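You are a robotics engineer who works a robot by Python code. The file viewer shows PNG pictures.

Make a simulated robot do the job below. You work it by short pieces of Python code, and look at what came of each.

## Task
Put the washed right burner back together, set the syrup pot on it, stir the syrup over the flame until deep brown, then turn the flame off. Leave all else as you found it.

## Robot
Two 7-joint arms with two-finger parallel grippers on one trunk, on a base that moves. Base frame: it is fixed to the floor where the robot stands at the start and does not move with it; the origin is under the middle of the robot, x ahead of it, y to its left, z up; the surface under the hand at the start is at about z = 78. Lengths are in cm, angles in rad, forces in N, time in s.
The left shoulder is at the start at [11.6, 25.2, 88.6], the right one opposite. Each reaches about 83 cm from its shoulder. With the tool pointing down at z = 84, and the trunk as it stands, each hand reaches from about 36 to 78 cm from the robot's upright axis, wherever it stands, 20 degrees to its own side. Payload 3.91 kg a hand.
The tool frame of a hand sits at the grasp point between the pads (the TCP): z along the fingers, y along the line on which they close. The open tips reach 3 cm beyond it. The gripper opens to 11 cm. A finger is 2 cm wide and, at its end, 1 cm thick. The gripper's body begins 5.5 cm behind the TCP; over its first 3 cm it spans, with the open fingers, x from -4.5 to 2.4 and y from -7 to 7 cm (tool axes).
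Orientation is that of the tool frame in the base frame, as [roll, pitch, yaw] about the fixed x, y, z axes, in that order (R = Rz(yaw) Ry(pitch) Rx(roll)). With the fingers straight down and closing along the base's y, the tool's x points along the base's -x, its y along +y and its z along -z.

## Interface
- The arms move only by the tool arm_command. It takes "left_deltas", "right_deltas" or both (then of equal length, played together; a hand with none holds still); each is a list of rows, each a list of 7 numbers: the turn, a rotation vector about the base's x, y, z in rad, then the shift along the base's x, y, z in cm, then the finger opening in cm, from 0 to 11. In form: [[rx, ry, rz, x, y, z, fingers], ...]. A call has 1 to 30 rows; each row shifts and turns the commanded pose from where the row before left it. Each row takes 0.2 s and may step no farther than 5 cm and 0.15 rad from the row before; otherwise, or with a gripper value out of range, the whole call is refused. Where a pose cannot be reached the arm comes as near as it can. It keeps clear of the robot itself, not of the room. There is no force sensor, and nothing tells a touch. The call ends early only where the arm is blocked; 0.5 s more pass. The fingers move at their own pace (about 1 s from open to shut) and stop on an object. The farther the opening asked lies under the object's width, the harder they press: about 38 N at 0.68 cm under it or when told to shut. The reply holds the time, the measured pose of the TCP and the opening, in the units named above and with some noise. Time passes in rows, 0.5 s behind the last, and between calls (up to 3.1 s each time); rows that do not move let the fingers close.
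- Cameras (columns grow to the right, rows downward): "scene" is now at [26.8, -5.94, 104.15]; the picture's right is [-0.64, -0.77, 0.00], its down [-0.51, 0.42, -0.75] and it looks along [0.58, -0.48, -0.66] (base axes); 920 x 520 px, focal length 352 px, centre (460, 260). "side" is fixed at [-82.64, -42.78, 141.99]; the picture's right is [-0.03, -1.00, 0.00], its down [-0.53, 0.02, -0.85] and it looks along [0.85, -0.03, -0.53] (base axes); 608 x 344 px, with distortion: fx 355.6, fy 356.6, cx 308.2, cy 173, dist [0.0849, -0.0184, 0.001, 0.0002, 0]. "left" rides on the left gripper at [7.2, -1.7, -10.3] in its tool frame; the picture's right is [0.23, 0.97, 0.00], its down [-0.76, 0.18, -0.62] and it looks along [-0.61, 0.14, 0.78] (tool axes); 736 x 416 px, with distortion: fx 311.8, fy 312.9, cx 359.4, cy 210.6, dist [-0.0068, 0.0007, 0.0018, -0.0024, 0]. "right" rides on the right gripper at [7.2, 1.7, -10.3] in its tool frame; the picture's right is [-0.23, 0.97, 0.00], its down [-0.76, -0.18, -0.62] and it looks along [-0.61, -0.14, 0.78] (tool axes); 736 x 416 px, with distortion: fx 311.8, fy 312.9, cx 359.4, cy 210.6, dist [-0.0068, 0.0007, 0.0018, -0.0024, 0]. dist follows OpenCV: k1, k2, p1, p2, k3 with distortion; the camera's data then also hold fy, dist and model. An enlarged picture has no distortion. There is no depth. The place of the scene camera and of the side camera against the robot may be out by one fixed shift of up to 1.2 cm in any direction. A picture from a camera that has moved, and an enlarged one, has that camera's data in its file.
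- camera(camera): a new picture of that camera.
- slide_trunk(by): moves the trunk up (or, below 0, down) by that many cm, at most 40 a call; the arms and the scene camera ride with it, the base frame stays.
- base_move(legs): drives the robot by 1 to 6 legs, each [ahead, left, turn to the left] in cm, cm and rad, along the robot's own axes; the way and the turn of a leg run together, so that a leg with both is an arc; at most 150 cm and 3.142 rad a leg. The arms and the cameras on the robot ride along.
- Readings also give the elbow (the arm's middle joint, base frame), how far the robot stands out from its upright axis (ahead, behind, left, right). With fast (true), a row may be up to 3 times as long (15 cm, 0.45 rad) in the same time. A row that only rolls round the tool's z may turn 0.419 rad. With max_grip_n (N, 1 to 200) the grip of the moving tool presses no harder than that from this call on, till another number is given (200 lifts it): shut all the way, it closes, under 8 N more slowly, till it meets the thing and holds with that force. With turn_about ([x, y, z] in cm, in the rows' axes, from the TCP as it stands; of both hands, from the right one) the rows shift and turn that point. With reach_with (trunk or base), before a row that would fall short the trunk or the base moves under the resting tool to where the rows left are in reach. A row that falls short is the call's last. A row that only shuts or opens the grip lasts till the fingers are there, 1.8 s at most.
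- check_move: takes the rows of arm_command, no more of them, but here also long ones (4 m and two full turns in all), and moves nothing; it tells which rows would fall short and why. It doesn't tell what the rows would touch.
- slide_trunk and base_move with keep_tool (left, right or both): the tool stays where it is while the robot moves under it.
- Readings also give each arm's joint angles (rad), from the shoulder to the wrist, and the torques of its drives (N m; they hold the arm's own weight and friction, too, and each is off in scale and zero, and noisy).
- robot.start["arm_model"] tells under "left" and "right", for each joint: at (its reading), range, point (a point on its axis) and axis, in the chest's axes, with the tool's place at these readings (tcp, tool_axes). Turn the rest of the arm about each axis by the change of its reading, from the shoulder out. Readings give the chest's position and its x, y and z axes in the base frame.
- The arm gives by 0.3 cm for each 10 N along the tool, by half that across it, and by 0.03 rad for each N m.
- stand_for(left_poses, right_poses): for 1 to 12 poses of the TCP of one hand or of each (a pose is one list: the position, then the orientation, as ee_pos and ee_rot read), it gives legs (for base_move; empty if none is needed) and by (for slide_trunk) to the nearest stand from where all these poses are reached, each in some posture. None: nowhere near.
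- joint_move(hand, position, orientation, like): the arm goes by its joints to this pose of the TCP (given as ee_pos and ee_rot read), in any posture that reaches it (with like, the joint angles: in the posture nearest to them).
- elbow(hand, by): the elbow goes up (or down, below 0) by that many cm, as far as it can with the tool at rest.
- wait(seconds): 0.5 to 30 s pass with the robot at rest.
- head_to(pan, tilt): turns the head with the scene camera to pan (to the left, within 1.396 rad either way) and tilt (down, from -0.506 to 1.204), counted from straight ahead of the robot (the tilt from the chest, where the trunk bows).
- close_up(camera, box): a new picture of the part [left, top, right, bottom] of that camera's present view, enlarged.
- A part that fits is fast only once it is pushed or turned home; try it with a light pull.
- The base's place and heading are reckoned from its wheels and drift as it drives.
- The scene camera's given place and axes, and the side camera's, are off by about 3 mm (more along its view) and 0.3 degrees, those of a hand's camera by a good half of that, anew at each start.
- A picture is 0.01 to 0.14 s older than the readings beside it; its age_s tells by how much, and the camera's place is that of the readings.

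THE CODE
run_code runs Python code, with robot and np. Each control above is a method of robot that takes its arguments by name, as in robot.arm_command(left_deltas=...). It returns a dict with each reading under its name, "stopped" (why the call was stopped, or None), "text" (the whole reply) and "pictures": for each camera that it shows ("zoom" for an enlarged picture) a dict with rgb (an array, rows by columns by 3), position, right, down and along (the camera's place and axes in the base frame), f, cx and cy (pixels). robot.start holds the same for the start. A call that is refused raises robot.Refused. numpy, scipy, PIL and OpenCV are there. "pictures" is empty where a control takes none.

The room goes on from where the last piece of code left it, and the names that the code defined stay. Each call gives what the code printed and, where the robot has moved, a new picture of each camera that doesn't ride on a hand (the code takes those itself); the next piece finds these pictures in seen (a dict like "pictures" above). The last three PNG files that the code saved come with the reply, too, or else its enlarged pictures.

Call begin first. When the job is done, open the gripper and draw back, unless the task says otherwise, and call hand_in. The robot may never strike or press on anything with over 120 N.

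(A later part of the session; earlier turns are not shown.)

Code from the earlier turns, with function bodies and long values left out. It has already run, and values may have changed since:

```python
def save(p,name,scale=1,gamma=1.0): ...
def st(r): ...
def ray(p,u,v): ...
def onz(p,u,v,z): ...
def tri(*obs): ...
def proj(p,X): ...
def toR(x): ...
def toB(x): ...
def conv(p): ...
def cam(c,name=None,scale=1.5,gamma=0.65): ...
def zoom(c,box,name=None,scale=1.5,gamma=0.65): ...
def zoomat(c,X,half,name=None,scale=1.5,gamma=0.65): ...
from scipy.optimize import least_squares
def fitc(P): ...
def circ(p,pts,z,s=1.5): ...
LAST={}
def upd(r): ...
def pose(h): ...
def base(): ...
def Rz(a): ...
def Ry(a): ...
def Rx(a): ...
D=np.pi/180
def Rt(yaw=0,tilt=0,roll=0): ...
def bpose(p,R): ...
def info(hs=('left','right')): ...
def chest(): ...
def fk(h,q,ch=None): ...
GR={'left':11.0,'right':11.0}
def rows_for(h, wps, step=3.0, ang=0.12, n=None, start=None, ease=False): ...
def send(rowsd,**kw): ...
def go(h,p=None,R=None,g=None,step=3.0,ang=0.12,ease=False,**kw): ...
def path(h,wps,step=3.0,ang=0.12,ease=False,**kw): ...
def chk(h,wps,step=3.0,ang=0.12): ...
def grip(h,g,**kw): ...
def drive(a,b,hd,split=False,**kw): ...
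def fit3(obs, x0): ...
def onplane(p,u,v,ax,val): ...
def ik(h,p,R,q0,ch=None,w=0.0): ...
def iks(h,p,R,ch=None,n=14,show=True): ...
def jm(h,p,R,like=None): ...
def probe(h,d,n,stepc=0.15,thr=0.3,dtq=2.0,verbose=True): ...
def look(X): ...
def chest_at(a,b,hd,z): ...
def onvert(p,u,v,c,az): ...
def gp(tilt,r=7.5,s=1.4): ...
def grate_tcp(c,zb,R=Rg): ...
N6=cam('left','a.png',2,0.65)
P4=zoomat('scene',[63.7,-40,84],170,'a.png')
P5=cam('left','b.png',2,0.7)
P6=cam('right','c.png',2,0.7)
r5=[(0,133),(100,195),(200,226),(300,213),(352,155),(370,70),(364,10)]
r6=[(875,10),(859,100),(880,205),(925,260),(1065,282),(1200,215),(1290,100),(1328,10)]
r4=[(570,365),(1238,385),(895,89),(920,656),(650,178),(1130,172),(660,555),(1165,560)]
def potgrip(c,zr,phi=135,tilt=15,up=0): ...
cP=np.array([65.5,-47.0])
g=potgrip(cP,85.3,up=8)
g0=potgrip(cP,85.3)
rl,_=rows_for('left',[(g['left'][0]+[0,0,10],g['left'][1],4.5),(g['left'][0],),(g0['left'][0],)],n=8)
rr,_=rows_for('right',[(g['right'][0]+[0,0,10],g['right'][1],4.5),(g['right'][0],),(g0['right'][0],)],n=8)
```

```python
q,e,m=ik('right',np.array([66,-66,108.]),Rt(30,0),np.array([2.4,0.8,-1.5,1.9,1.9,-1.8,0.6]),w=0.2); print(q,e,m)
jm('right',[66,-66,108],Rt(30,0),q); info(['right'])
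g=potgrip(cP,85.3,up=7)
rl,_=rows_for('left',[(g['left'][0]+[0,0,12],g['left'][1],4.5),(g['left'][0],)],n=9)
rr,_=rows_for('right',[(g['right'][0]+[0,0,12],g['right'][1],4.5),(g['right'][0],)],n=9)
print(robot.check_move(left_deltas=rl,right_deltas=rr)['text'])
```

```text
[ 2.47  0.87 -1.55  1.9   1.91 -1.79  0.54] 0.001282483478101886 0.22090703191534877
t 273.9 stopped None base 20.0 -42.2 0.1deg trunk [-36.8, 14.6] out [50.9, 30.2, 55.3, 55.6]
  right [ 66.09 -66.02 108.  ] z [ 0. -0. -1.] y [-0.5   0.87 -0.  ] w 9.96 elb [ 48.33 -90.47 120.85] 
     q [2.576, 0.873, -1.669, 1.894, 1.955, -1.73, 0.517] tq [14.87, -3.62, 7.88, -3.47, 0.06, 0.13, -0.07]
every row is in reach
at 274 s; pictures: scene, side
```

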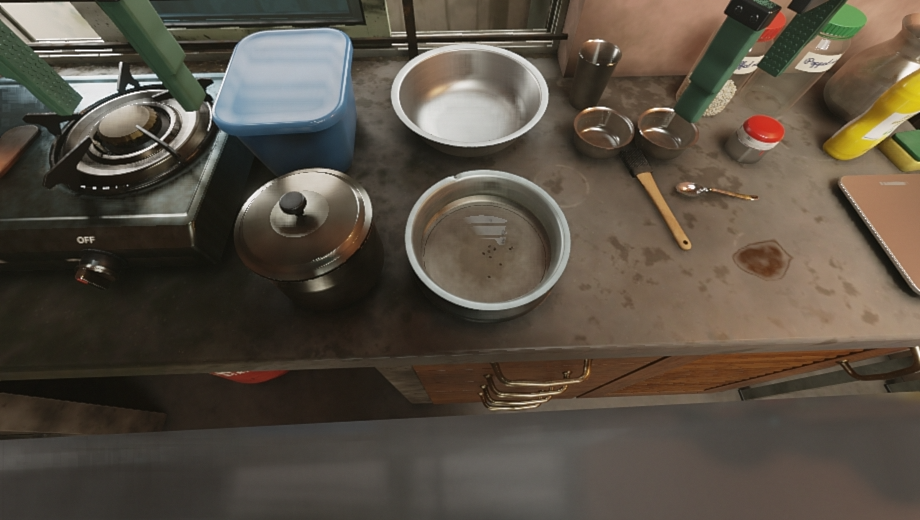

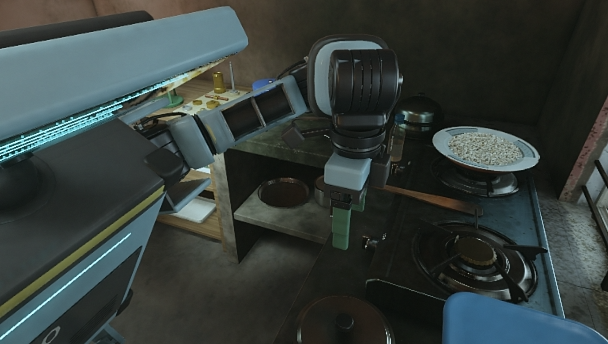

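```python
send({'left':rl,'right':rr}); info()
P7=cam('left','a.png',2,0.7); P8=cam('right','b.png',2,0.7)
```

```text
t 277.9 stopped None base 20.0 -42.2 0.1deg trunk [-36.8, 14.6] out [63.3, 30.2, 43.5, 47.3]
  left [ 56.9  -38.35  92.44] z [ 0.18 -0.18 -0.97] y [-0.68  0.69 -0.25] w 4.5 elb [ 57.73  -4.81 116.13] 
     q [2.286, 0.45, -1.738, 2.283, 1.428, -1.265, 2.648] tq [15.17, 1.19, 8.94, -0.6, -0.19, 0.17, 0.04]
  right [ 74.06 -55.65  92.37] z [-0.18  0.18 -0.97] y [-0.69  0.68  0.26] w 4.53 elb [ 56.98 -82.17 112.24] 
     q [2.168, 0.555, -1.677, 1.496, 1.902, -1.478, 0.129] tq [20.14, -0.11, 9.05, -1.02, 0.16, 0.22, -0.08]
at 278 s; pictures: scene, side, a.png, b.png
```

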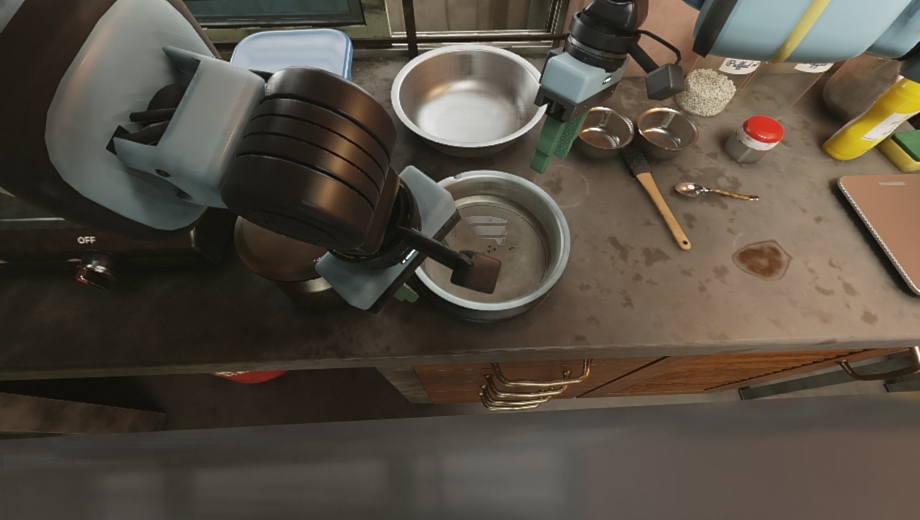

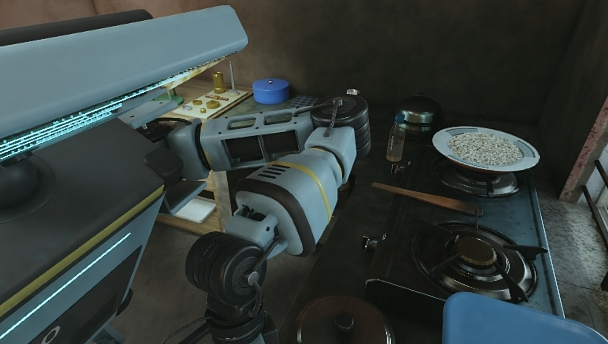

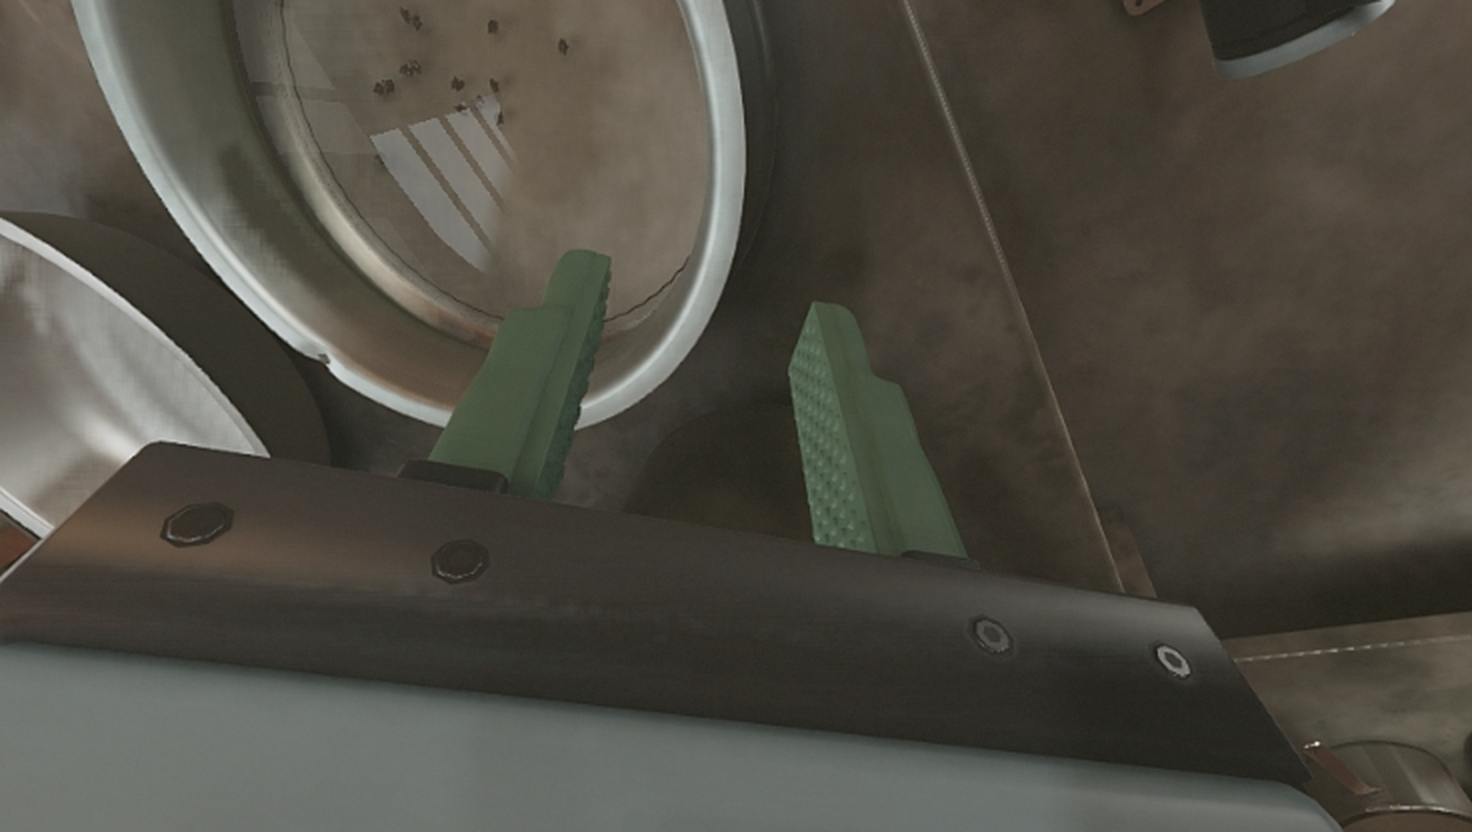

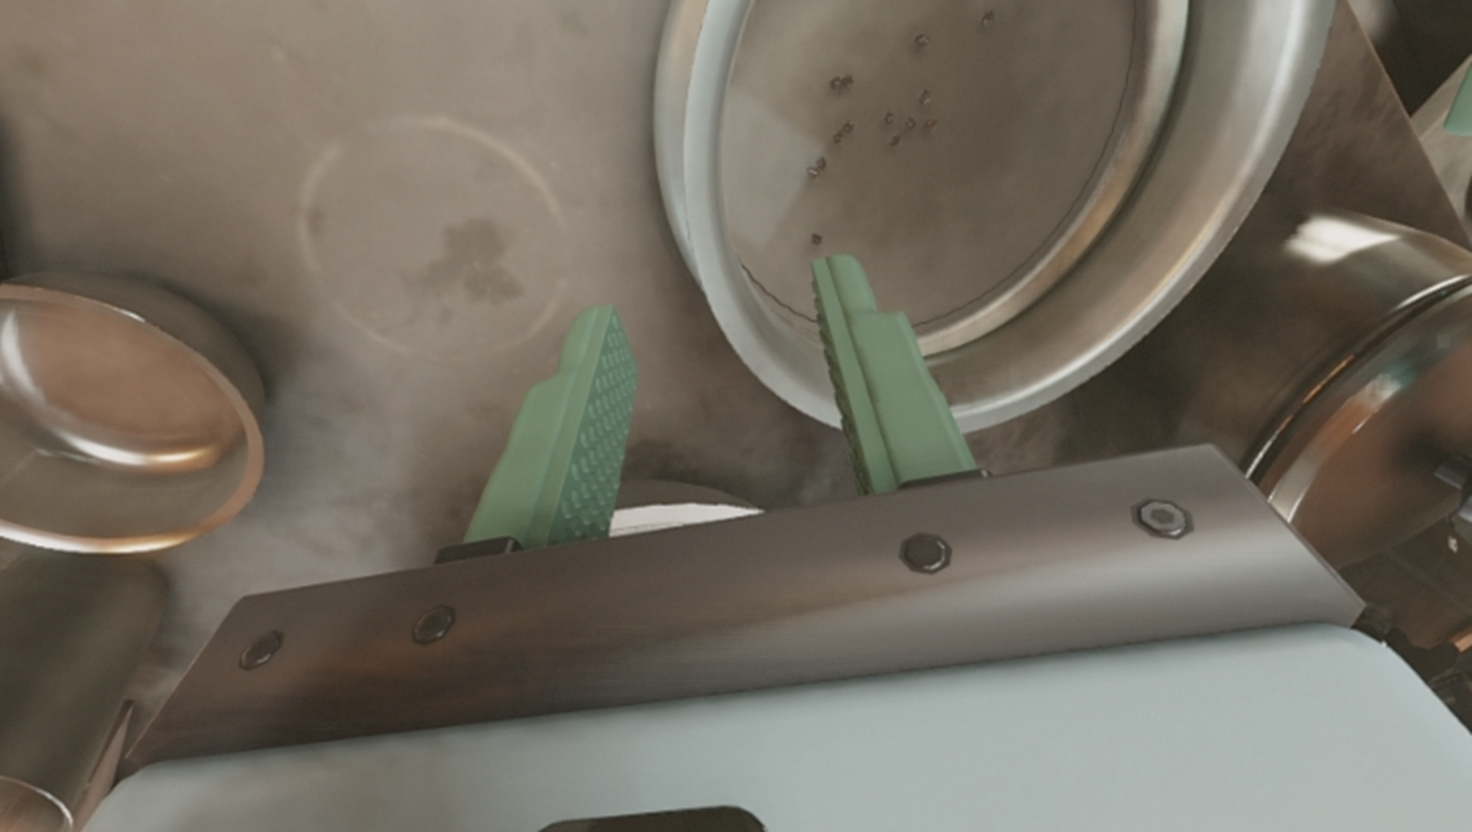

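```python
r7=[(725,10),(746,150),(733,265),(690,350),(610,415),(420,420),(250,310),(150,185),(75,15)]
r8=[(706,10),(683,150),(700,275),(760,375),(830,425),(990,426),(1130,350),(1240,220),(1335,10)]
print(fit3([(P7,r7,2),(P8,r8,2)],[65,-47,85,11]), fit3([(P7,r7,2),(P8,r8,2),(P5,r5,2),(P6,r6,2)],[65,-47,85,11]))
print(fit3([(P8,r8,2),(P6,r6,2)],[65,-47,85,11]),fit3([(P7,r7,2),(P5,r5,2)],[65,-47,85,11]))
x=fit3([(P7,r7,2),(P8,r8,2),(P5,r5,2),(P6,r6,2)],[65,-47,85,11])[0]
cP=x[:2]; zr=x[2]; g0=potgrip(cP,zr); g1=potgrip(cP,zr,up=3.5)
rl,_=rows_for('left',[g1['left'],g0['left']],n=4); rr,_=rows_for('right',[g1['right'],g0['right']],n=4)
send({'left':rl,'right':rr}); info()
P9=cam('left','a.png',2,0.7); P10=cam('right','b.png',2,0.7)
```

```text
(array([ 65.86, -47.07,  85.13,  10.97]), 0.38) (array([ 65.78, -47.05,  85.15,  10.96]), 0.43)
(array([ 65.79, -46.73,  84.67,  11.11]), 0.19) (array([ 65.62, -46.97,  85.4 ,  10.96]), 0.4)
t 280.0 stopped None base 20.0 -42.2 0.1deg trunk [-36.8, 14.6] out [62.4, 30.0, 42.1, 46.7]
  left [ 58.4  -39.59  85.56] z [ 0.19 -0.19 -0.96] y [-0.68  0.68 -0.26] w 4.5 elb [ 58.69  -6.35 111.69] 
     q [2.129, 0.398, -1.854, 2.192, 1.208, -1.196, 2.66] tq [15.15, 0.91, 8.83, 0.45, -0.25, 0.17, 0.07]
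  right [ 73.14 -54.5   85.54] z [-0.19  0.18 -0.97] y [-0.68  0.69  0.26] w 4.53 elb [ 57.01 -81.49 109.07] 
     q [2.035, 0.532, -1.71, 1.501, 1.808, -1.363, 0.143] tq [19.92, -0.61, 8.71, -0.93, 0.22, 0.16, -0.07]
at 280 s; pictures: scene, side, a.png, b.png
```

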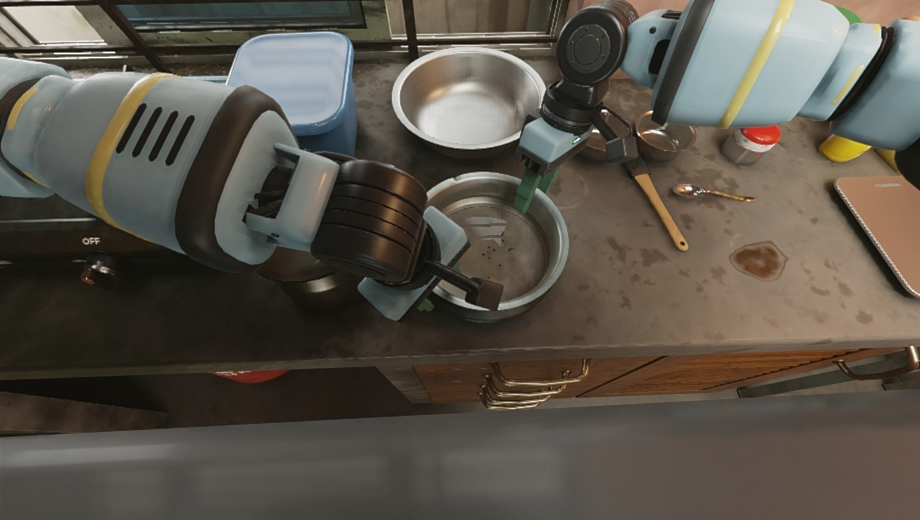

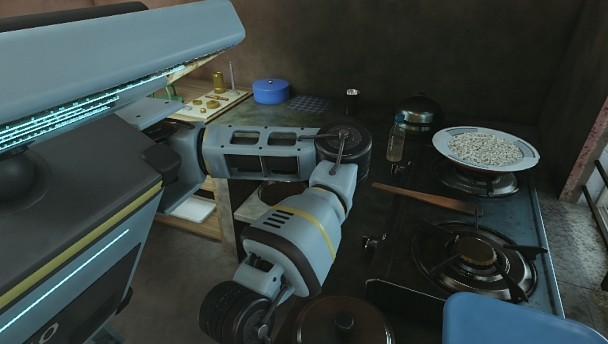

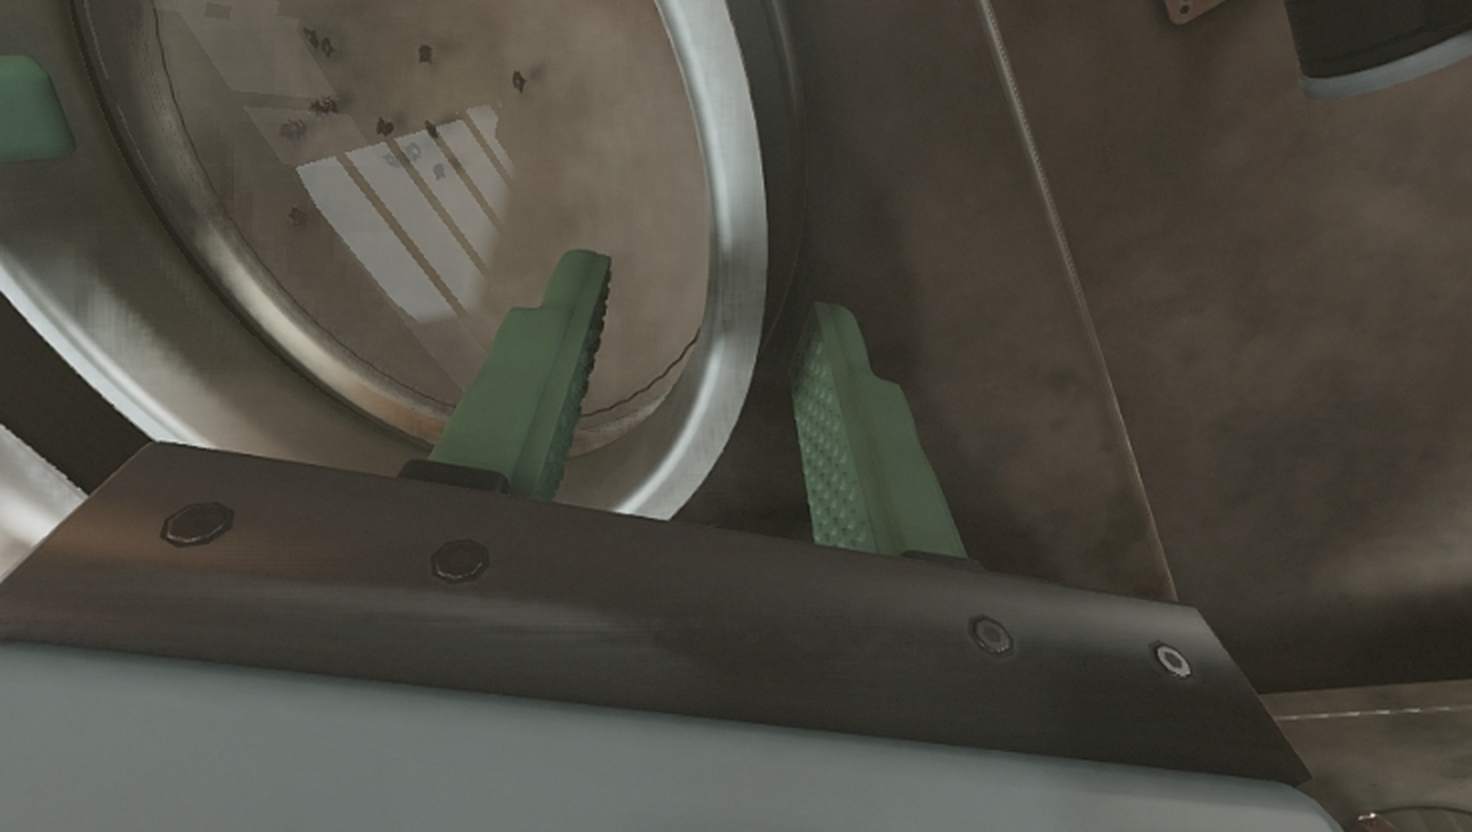

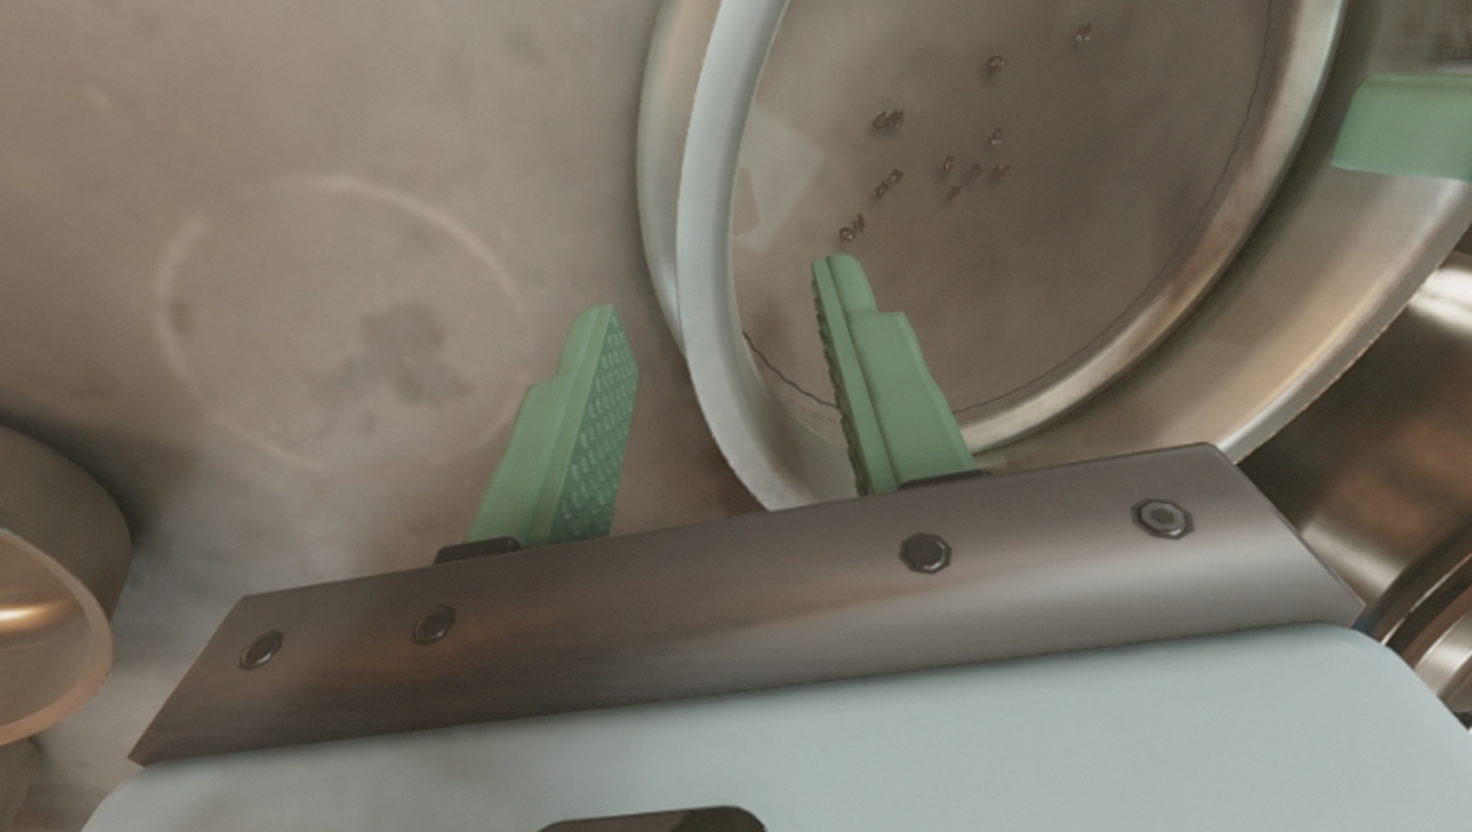

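```python
def both(d=(0,0,0),g=None,n=1,ease=False,**kw):
    s=np.linspace(0,1,n+1)
    if ease: s=(1-np.cos(np.pi*s))/2
    rows={h:[[0,0,0]+[float(x) for x in toB(np.array(d,float)*ds)]+[GR[h] if g is None else g] for ds in np.diff(s)] for h in ('left','right')}
    return send(rows,**kw)
send({'left':[[0,0,0]+[float(x) for x in toB([-0.17,0.17,0])]+[2.4]],'right':[[0,0,0,0,0,0,2.4]]},max_grip_n=200)
both(g=1.6); print(LAST['left_gripper_width'],LAST['right_gripper_width'])
both(g=0.0); upd(robot.wait(seconds=0.5)); info()
PP0={h:pose(h) for h in ('left','right')}
P11=cam('left'); P12=cam('right')
both([0,0,2],n=5,ease=True); upd(robot.wait(seconds=1)); info()
P13=cam('left','a.png',2,0.7); P14=cam('right','b.png',2,0.7)
save(np.vstack([P11['rgb'],P12['rgb']]),'c.png',1,0.7)
```

```text
1.58 1.6
t 282.4 stopped None base 20.0 -42.2 0.1deg trunk [-37.2, 14.2] out [62.6, 30.0, 42.5, 46.8]
  left [ 58.29 -39.45  85.47] z [ 0.2  -0.2  -0.96] y [-0.69  0.66 -0.29] w 1.19 elb [ 58.42  -5.7  111.03] 
     q [2.122, 0.412, -1.854, 2.211, 1.175, -1.194, 2.698] tq [15.25, -0.26, 9.48, 1.88, 0.02, 0.44, -0.59]
  right [ 73.13 -54.55  85.54] z [-0.2   0.2  -0.96] y [-0.68  0.68  0.28] w 1.29 elb [ 56.98 -81.56 108.87] 
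     q [2.028, 0.536, -1.703, 1.494, 1.822, -1.365, 0.133] tq [20.31, -1.92, 9.0, -0.29, -0.17, 0.49, -0.14]
t 284.8 stopped None base 20.0 -42.2 0.1deg trunk [-37.2, 14.2] out [62.7, 30.0, 42.7, 46.9]
  left [ 58.3  -39.31  87.27] z [ 0.2  -0.2  -0.96] y [-0.69  0.66 -0.29] w 1.19 elb [ 58.4   -5.69 112.53] 
     q [2.154, 0.419, -1.819, 2.227, 1.225, -1.216, 2.693] tq [15.96, -0.72, 9.84, 2.16, 0.11, 0.41, -0.61]
  right [ 73.15 -54.53  87.28] z [-0.2   0.2  -0.96] y [-0.67  0.68  0.28] w 1.29 elb [ 57.29 -81.54 109.56] 
     q [2.051, 0.543, -1.682, 1.504, 1.841, -1.395, 0.141] tq [22.21, -0.88, 10.19, -0.67, -0.32, 0.54, -0.14]
at 285 s; pictures: scene, side, a.png, b.png, c.png
```

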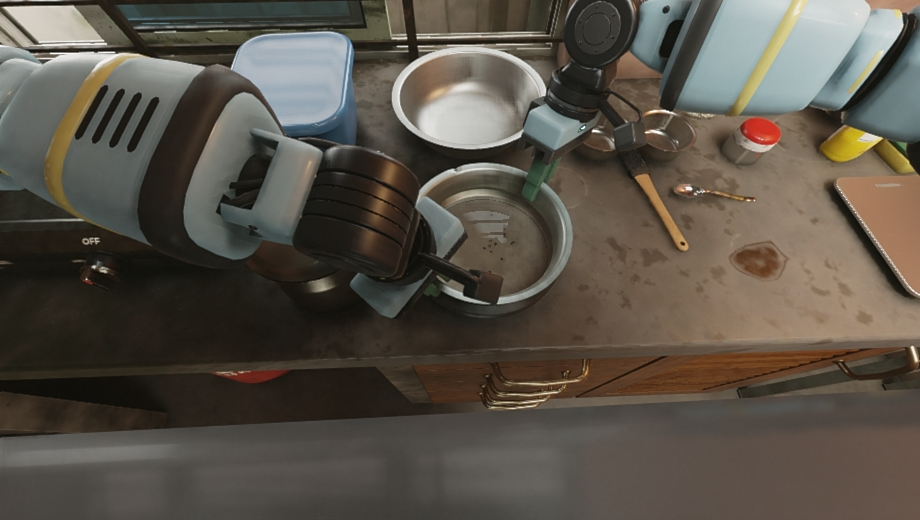

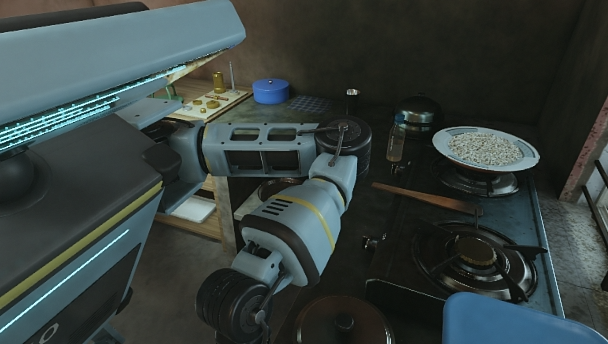

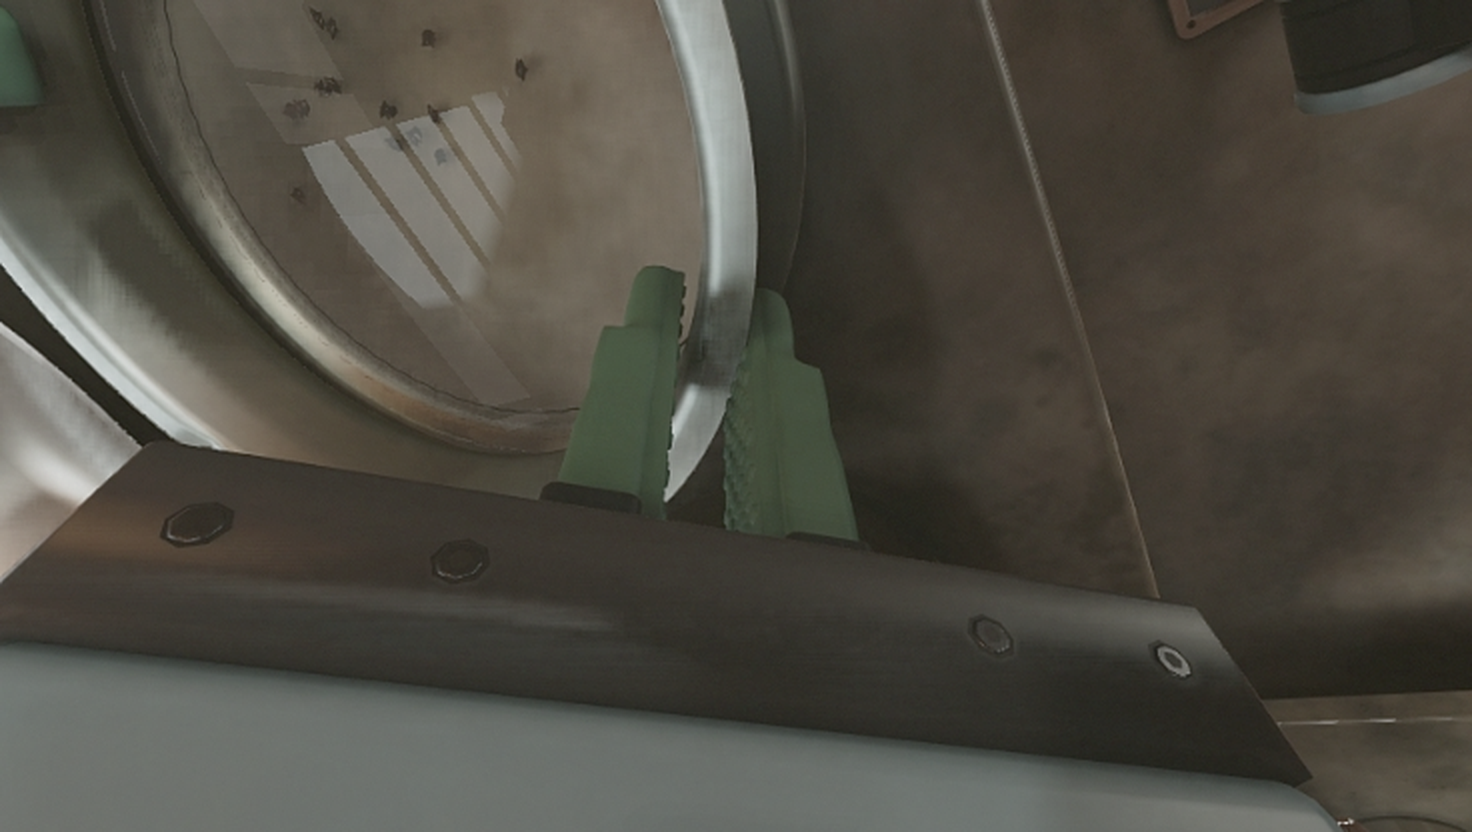

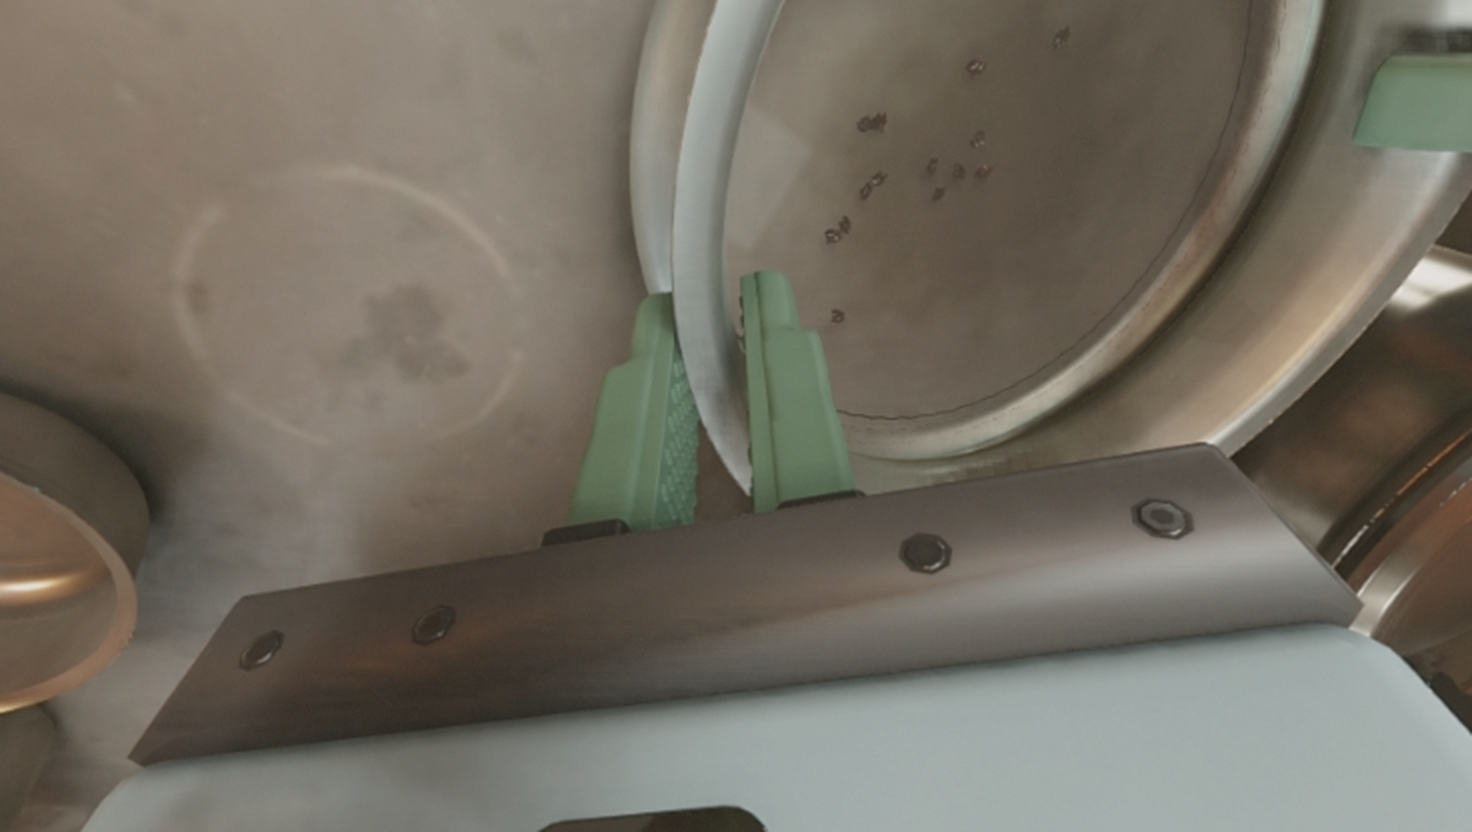

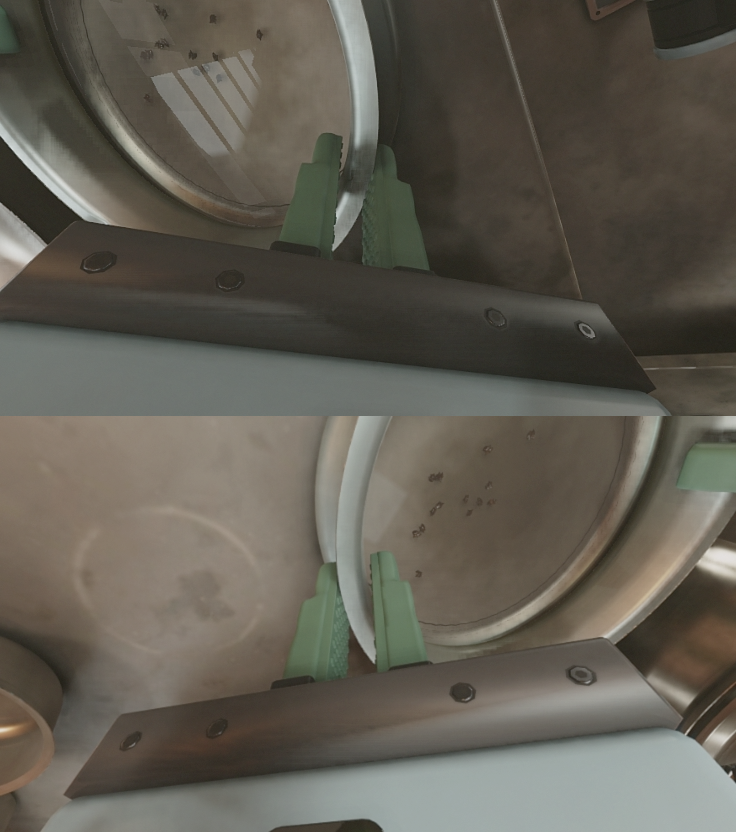

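```python
def chkboth(d,n=10):
    rows={h+'_deltas':[[0,0,0]+[float(x) for x in toB(np.array(d,float)/n)]+[GR[h]]]*n for h in ('left','right')}
    t=robot.check_move(**rows)['text']; print(t); return 'every row' in t
if chkboth([3,0,18]):
    both([3,0,18],n=20,ease=True); info()
    P15=cam('left'); P16=cam('right'); save(np.vstack([P15['rgb'],P16['rgb']]),'c.png',1,0.7)
```

```text
every row is in reach
t 288.9 stopped None base 20.0 -42.2 0.1deg trunk [-37.2, 14.2] out [65.7, 29.9, 42.8, 43.9]
  left [ 61.35 -39.57 105.43] z [ 0.2  -0.2  -0.96] y [-0.69  0.66 -0.29] w 1.19 elb [ 56.07  -4.73 122.16] 
     q [2.426, 0.449, -1.527, 2.065, 1.719, -1.4, 2.454] tq [16.37, 0.3, 10.84, -1.62, 0.75, 0.37, -0.83]
  right [ 76.15 -54.56 105.26] z [-0.2   0.2  -0.96] y [-0.68  0.68  0.28] w 1.29 elb [ 57.73 -78.71 117.69] 
     q [2.288, 0.45, -1.538, 1.274, 2.007, -1.724, 0.105] tq [23.64, -2.13, 9.36, -2.38, -0.38, 0.58, -0.1]
at 289 s; pictures: scene, side, c.png
```

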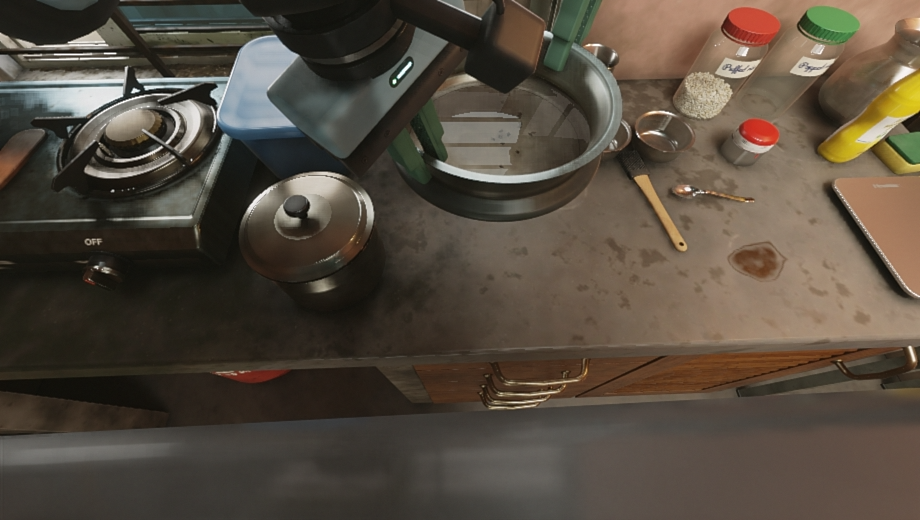

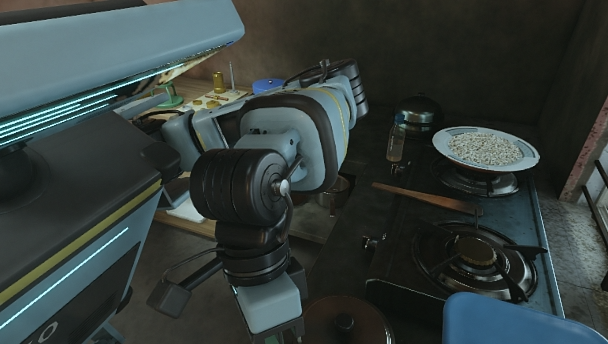

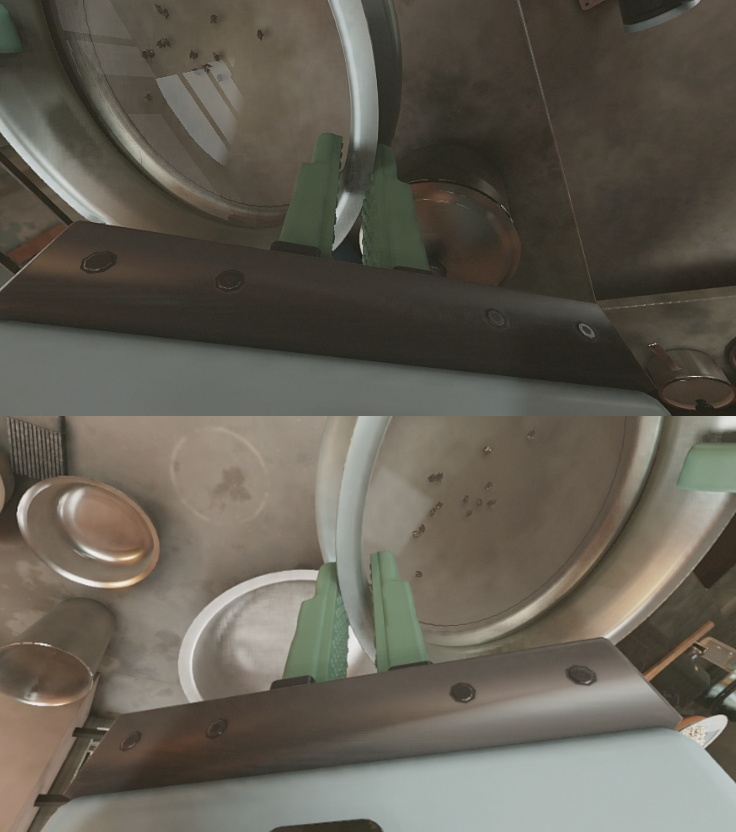

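```python
r=upd(robot.base_move(legs=[[0,53,0]])); info()
if not r['stopped']:
    r=upd(robot.base_move(legs=[[7,0,0]])); info()
look([82,6,92])
P15=cam('left','a.png',2,0.7); P16=cam('right','b.png',2,0.7); Q1=zoomat('scene',[83,6,92],170,'c.png')
```

```text
t 294.1 stopped None base 20.2 11.8 -0.4deg trunk [-37.5, 14.0] out [65.7, 29.9, 42.8, 43.9]
  left [ 61.33  13.93 105.4 ] z [ 0.2  -0.2  -0.96] y [-0.69  0.67 -0.29] w 1.19 elb [ 56.7   48.35 122.12] 
     q [2.426, 0.449, -1.527, 2.065, 1.721, -1.401, 2.452] tq [16.22, -0.52, 10.43, -1.54, 0.69, 0.29, -0.71]
  right [ 76.32  -1.18 105.32] z [-0.2   0.2  -0.96] y [-0.67  0.69  0.29] w 1.29 elb [ 57.11 -25.63 117.64] 
     q [2.288, 0.45, -1.536, 1.272, 2.009, -1.724, 0.105] tq [23.03, -1.43, 9.17, -2.12, -0.43, 0.73, -0.14]
t 295.4 stopped None base 27.1 12.1 -0.5deg trunk [-37.5, 14.0] out [66.1, 29.9, 43.1, 44.0]
  left [ 68.5   13.94 105.22] z [ 0.22 -0.22 -0.95] y [-0.7   0.65 -0.3 ] w 1.1 elb [ 63.69  48.67 121.78] 
     q [2.424, 0.457, -1.527, 2.08, 1.702, -1.389, 2.477] tq [16.12, -0.08, 10.32, -1.98, 0.16, 0.43, -0.56]
  right [ 83.27  -1.39 105.01] z [-0.21  0.22 -0.95] y [-0.66  0.68  0.3 ] w 1.29 elb [ 64.54 -25.4  117.59] 
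     q [2.279, 0.454, -1.531, 1.265, 2.019, -1.724, 0.099] tq [23.44, -1.6, 9.71, -1.09, 0.09, 0.64, -0.08]
at 298 s; pictures: scene, side, a.png, b.png, c.png
```

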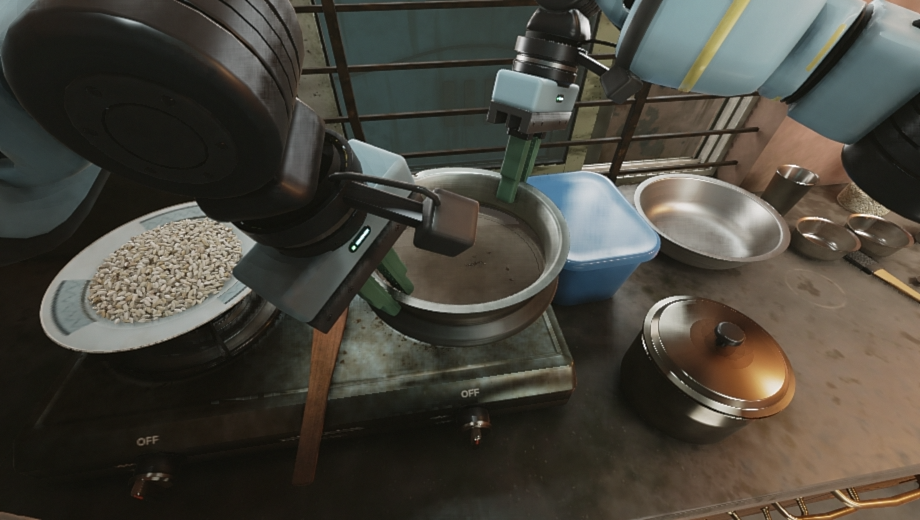

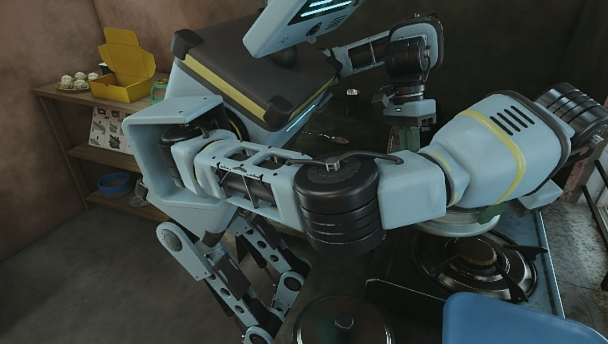

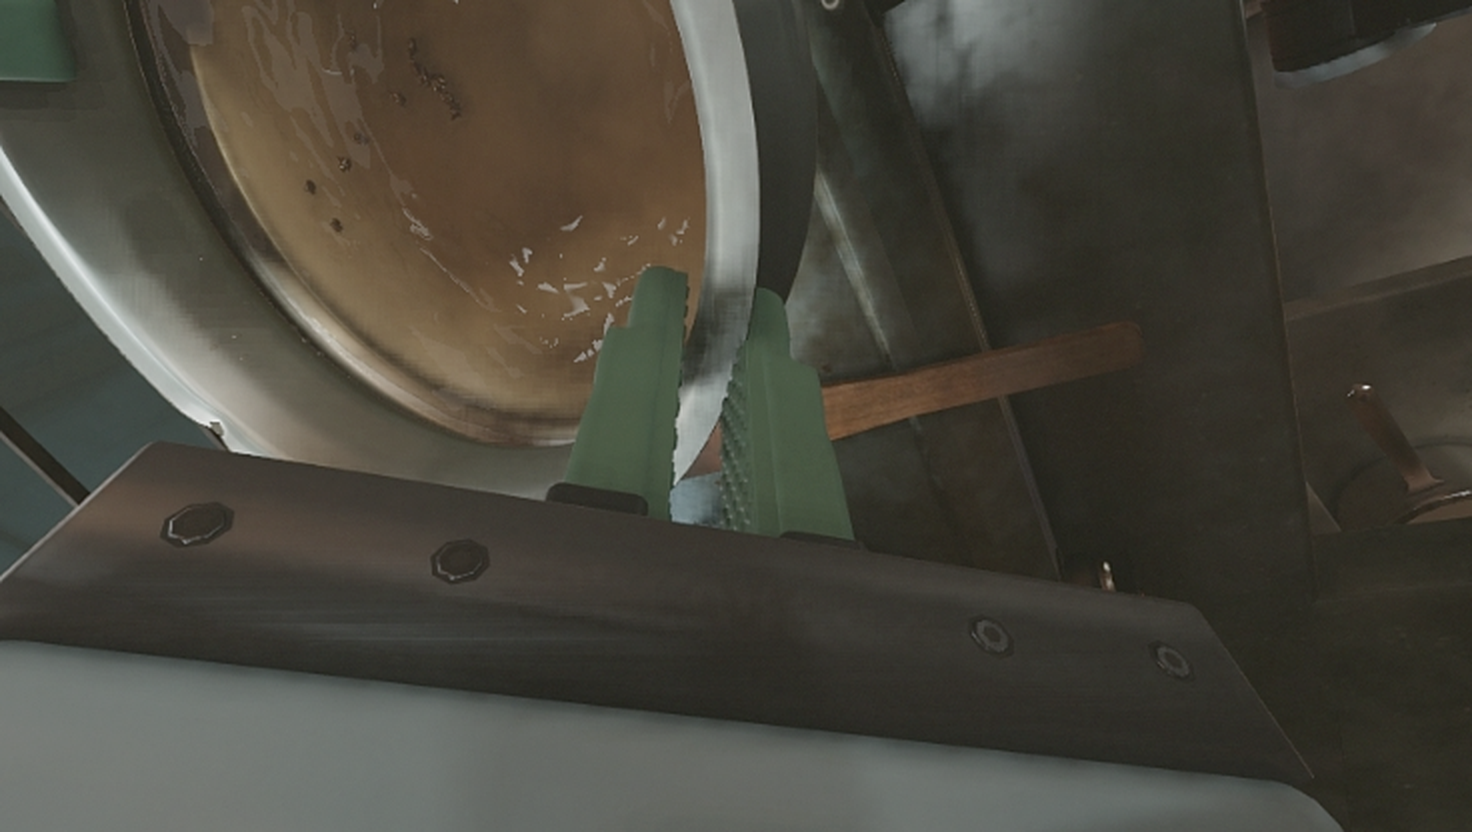

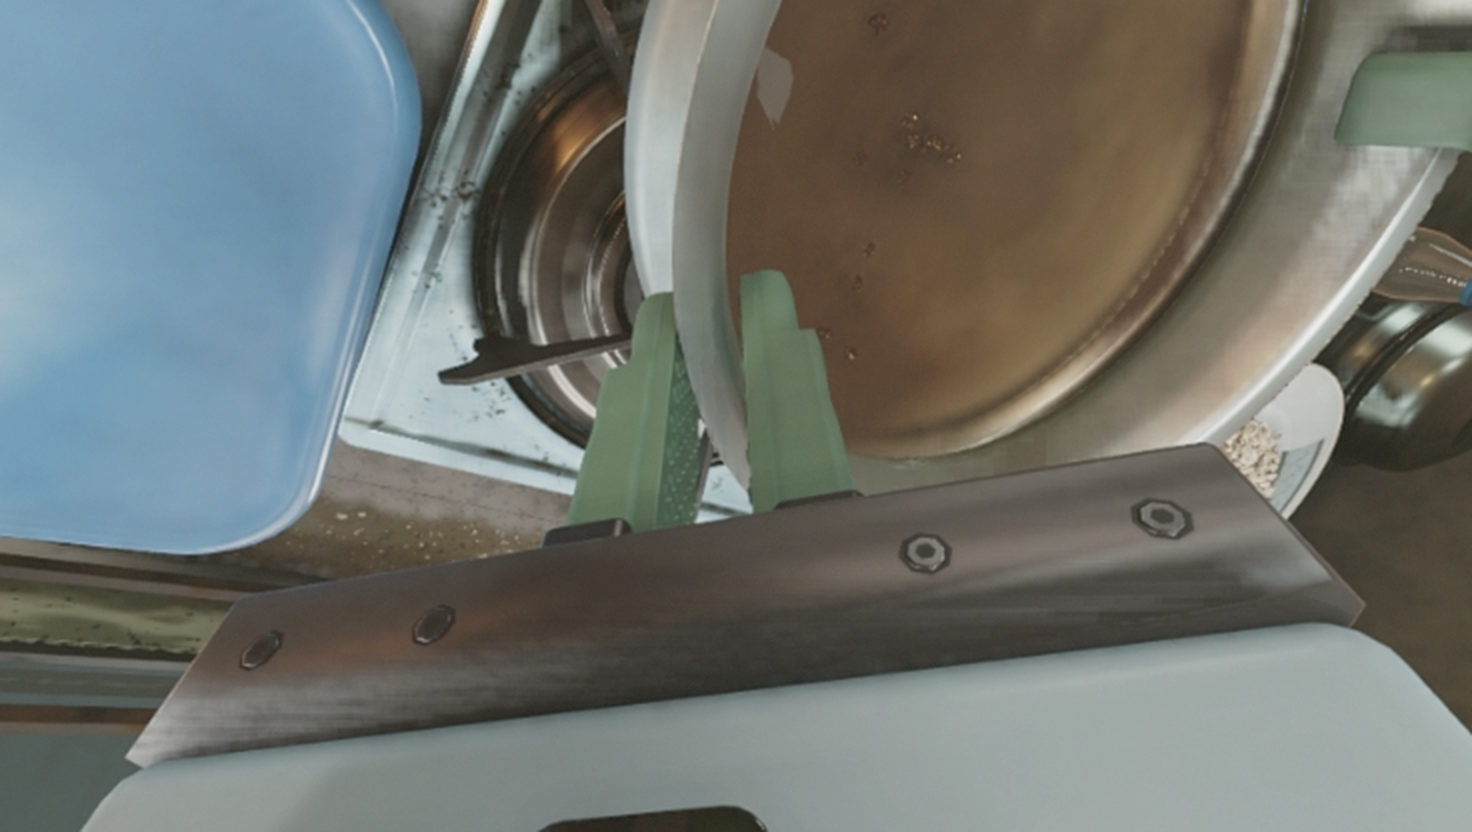

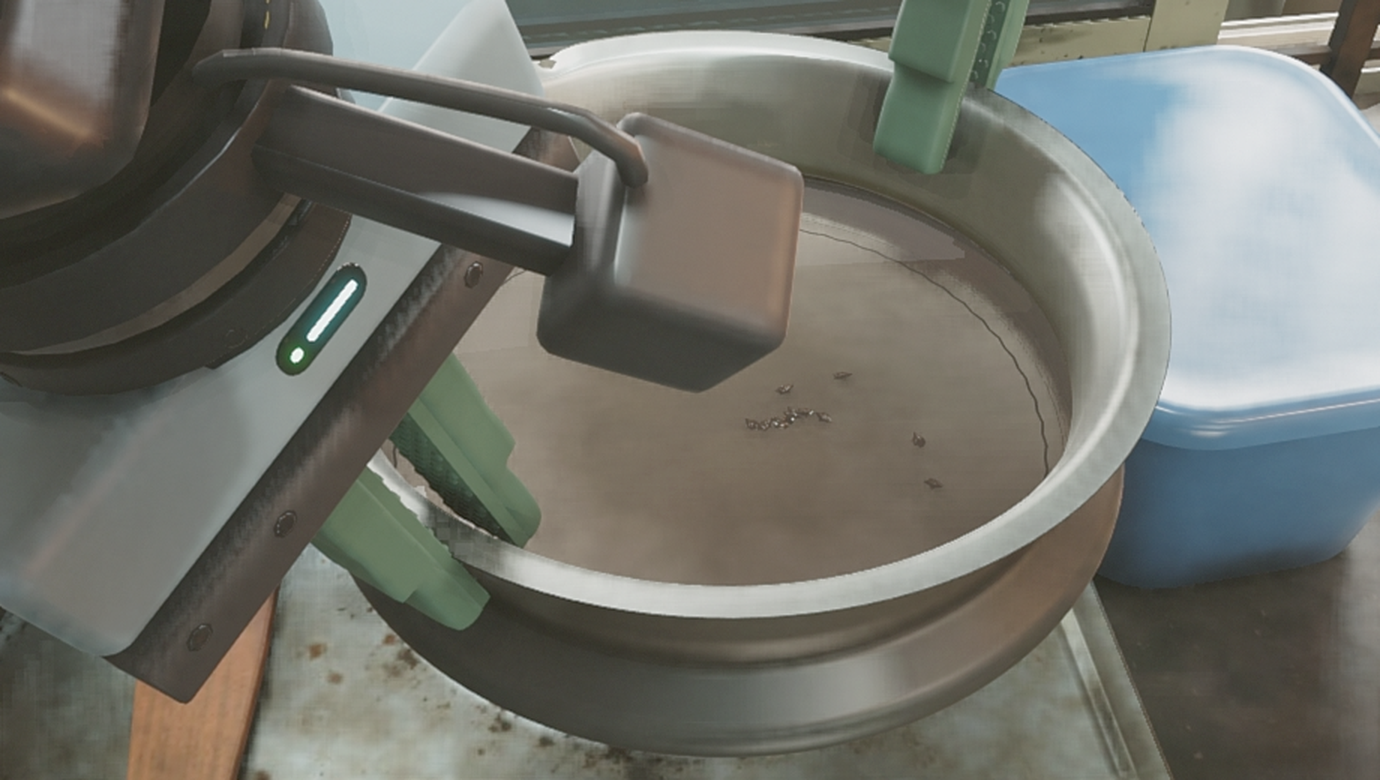

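```python
rp=[(483,250),(498,172),(545,105),(600,60),(528,392),(570,432),(487,310)]
print('ring',circ(P16,rp,86.6,2))
def fixr(p,pts,z,r,s,x0):
    P=np.array([onz(p,u/s,v/s,z)[:2] for u,v in pts]); s_=least_squares(lambda c:np.linalg.norm(P-c,axis=1)-r,x0); return s_.x,np.abs(s_.fun).max()
print(fixr(P16,rp,86.6,11.25,2,[85,6]))
k=onz(P16,462/2,380/2,90.3); print('knee',k, k[:2]-11.9*np.array([np.cos(-54*D),np.sin(-54*D)]))
Q0=cam('scene'); 
print('OFF now',onz(Q0,470,394,85.3),' OFF before',)
print('pot by hands',(pose('left')[0]+pose('right')[0])/2,'pot scene',circ(Q1,[(1171,320),(720,617),(700,31),(1060,140),(1080,500),(500,578),(900,48)],104.4))
```

```text
ring (array([85.04,  6.13]), np.float64(10.974800207838634), np.float64(0.11017116154352813))
(array([84.93,  6.44]), np.float64(0.13926304413522317))
knee [92.42 -3.82 90.3 ] [85.42  5.81]
OFF now [66.08  6.32 85.3 ]  OFF before
pot by hands [ 75.87   6.32 105.15] pot scene (array([75.34,  6.12]), np.float64(10.785667412210652), np.float64(0.26592521634913346))
at 298 s; pictures: none, as the robot has not moved
```

```python
if chkboth([9.3,-0.1,-5]):
    both([9.3,-0.1,-2],n=12,ease=True); both([0,0,-3],n=6,ease=True); info()
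    print((pose('left')[0]+pose('right')[0])/2)
    P17=cam('right','a.png',2,0.7); Q2=zoomat('scene',[85,6,92],150,'b.png'); Q3=zoom('side',[390,160,570,320],'c.png',2,0.55)
```

```text
every row is in reach
t 302.3 stopped None base 27.2 12.1 -0.5deg trunk [-37.5, 14.0] out [75.2, 30.0, 42.1, 32.4]
  left [ 77.9   13.87 100.17] z [ 0.23 -0.23 -0.95] y [-0.69  0.64 -0.32] w 1.05 elb [ 65.31  47.97 117.44] 
     q [2.293, 0.431, -1.604, 1.826, 1.576, -1.311, 2.248] tq [19.35, 0.16, 11.29, -2.31, -0.39, 0.63, -0.17]
  right [92.49 -1.55 99.95] z [-0.22  0.23 -0.95] y [-0.66  0.68  0.32] w 1.21 elb [ 66.89 -14.58 114.56] 
     q [2.183, 0.113, -1.532, 0.497, 1.89, -1.803, -0.335] tq [26.09, -3.08, 5.53, 0.42, 0.49, -0.12, -0.18]
[ 85.19   6.16 100.06]
at 302 s; pictures: scene, side, a.png, b.png, c.png
```

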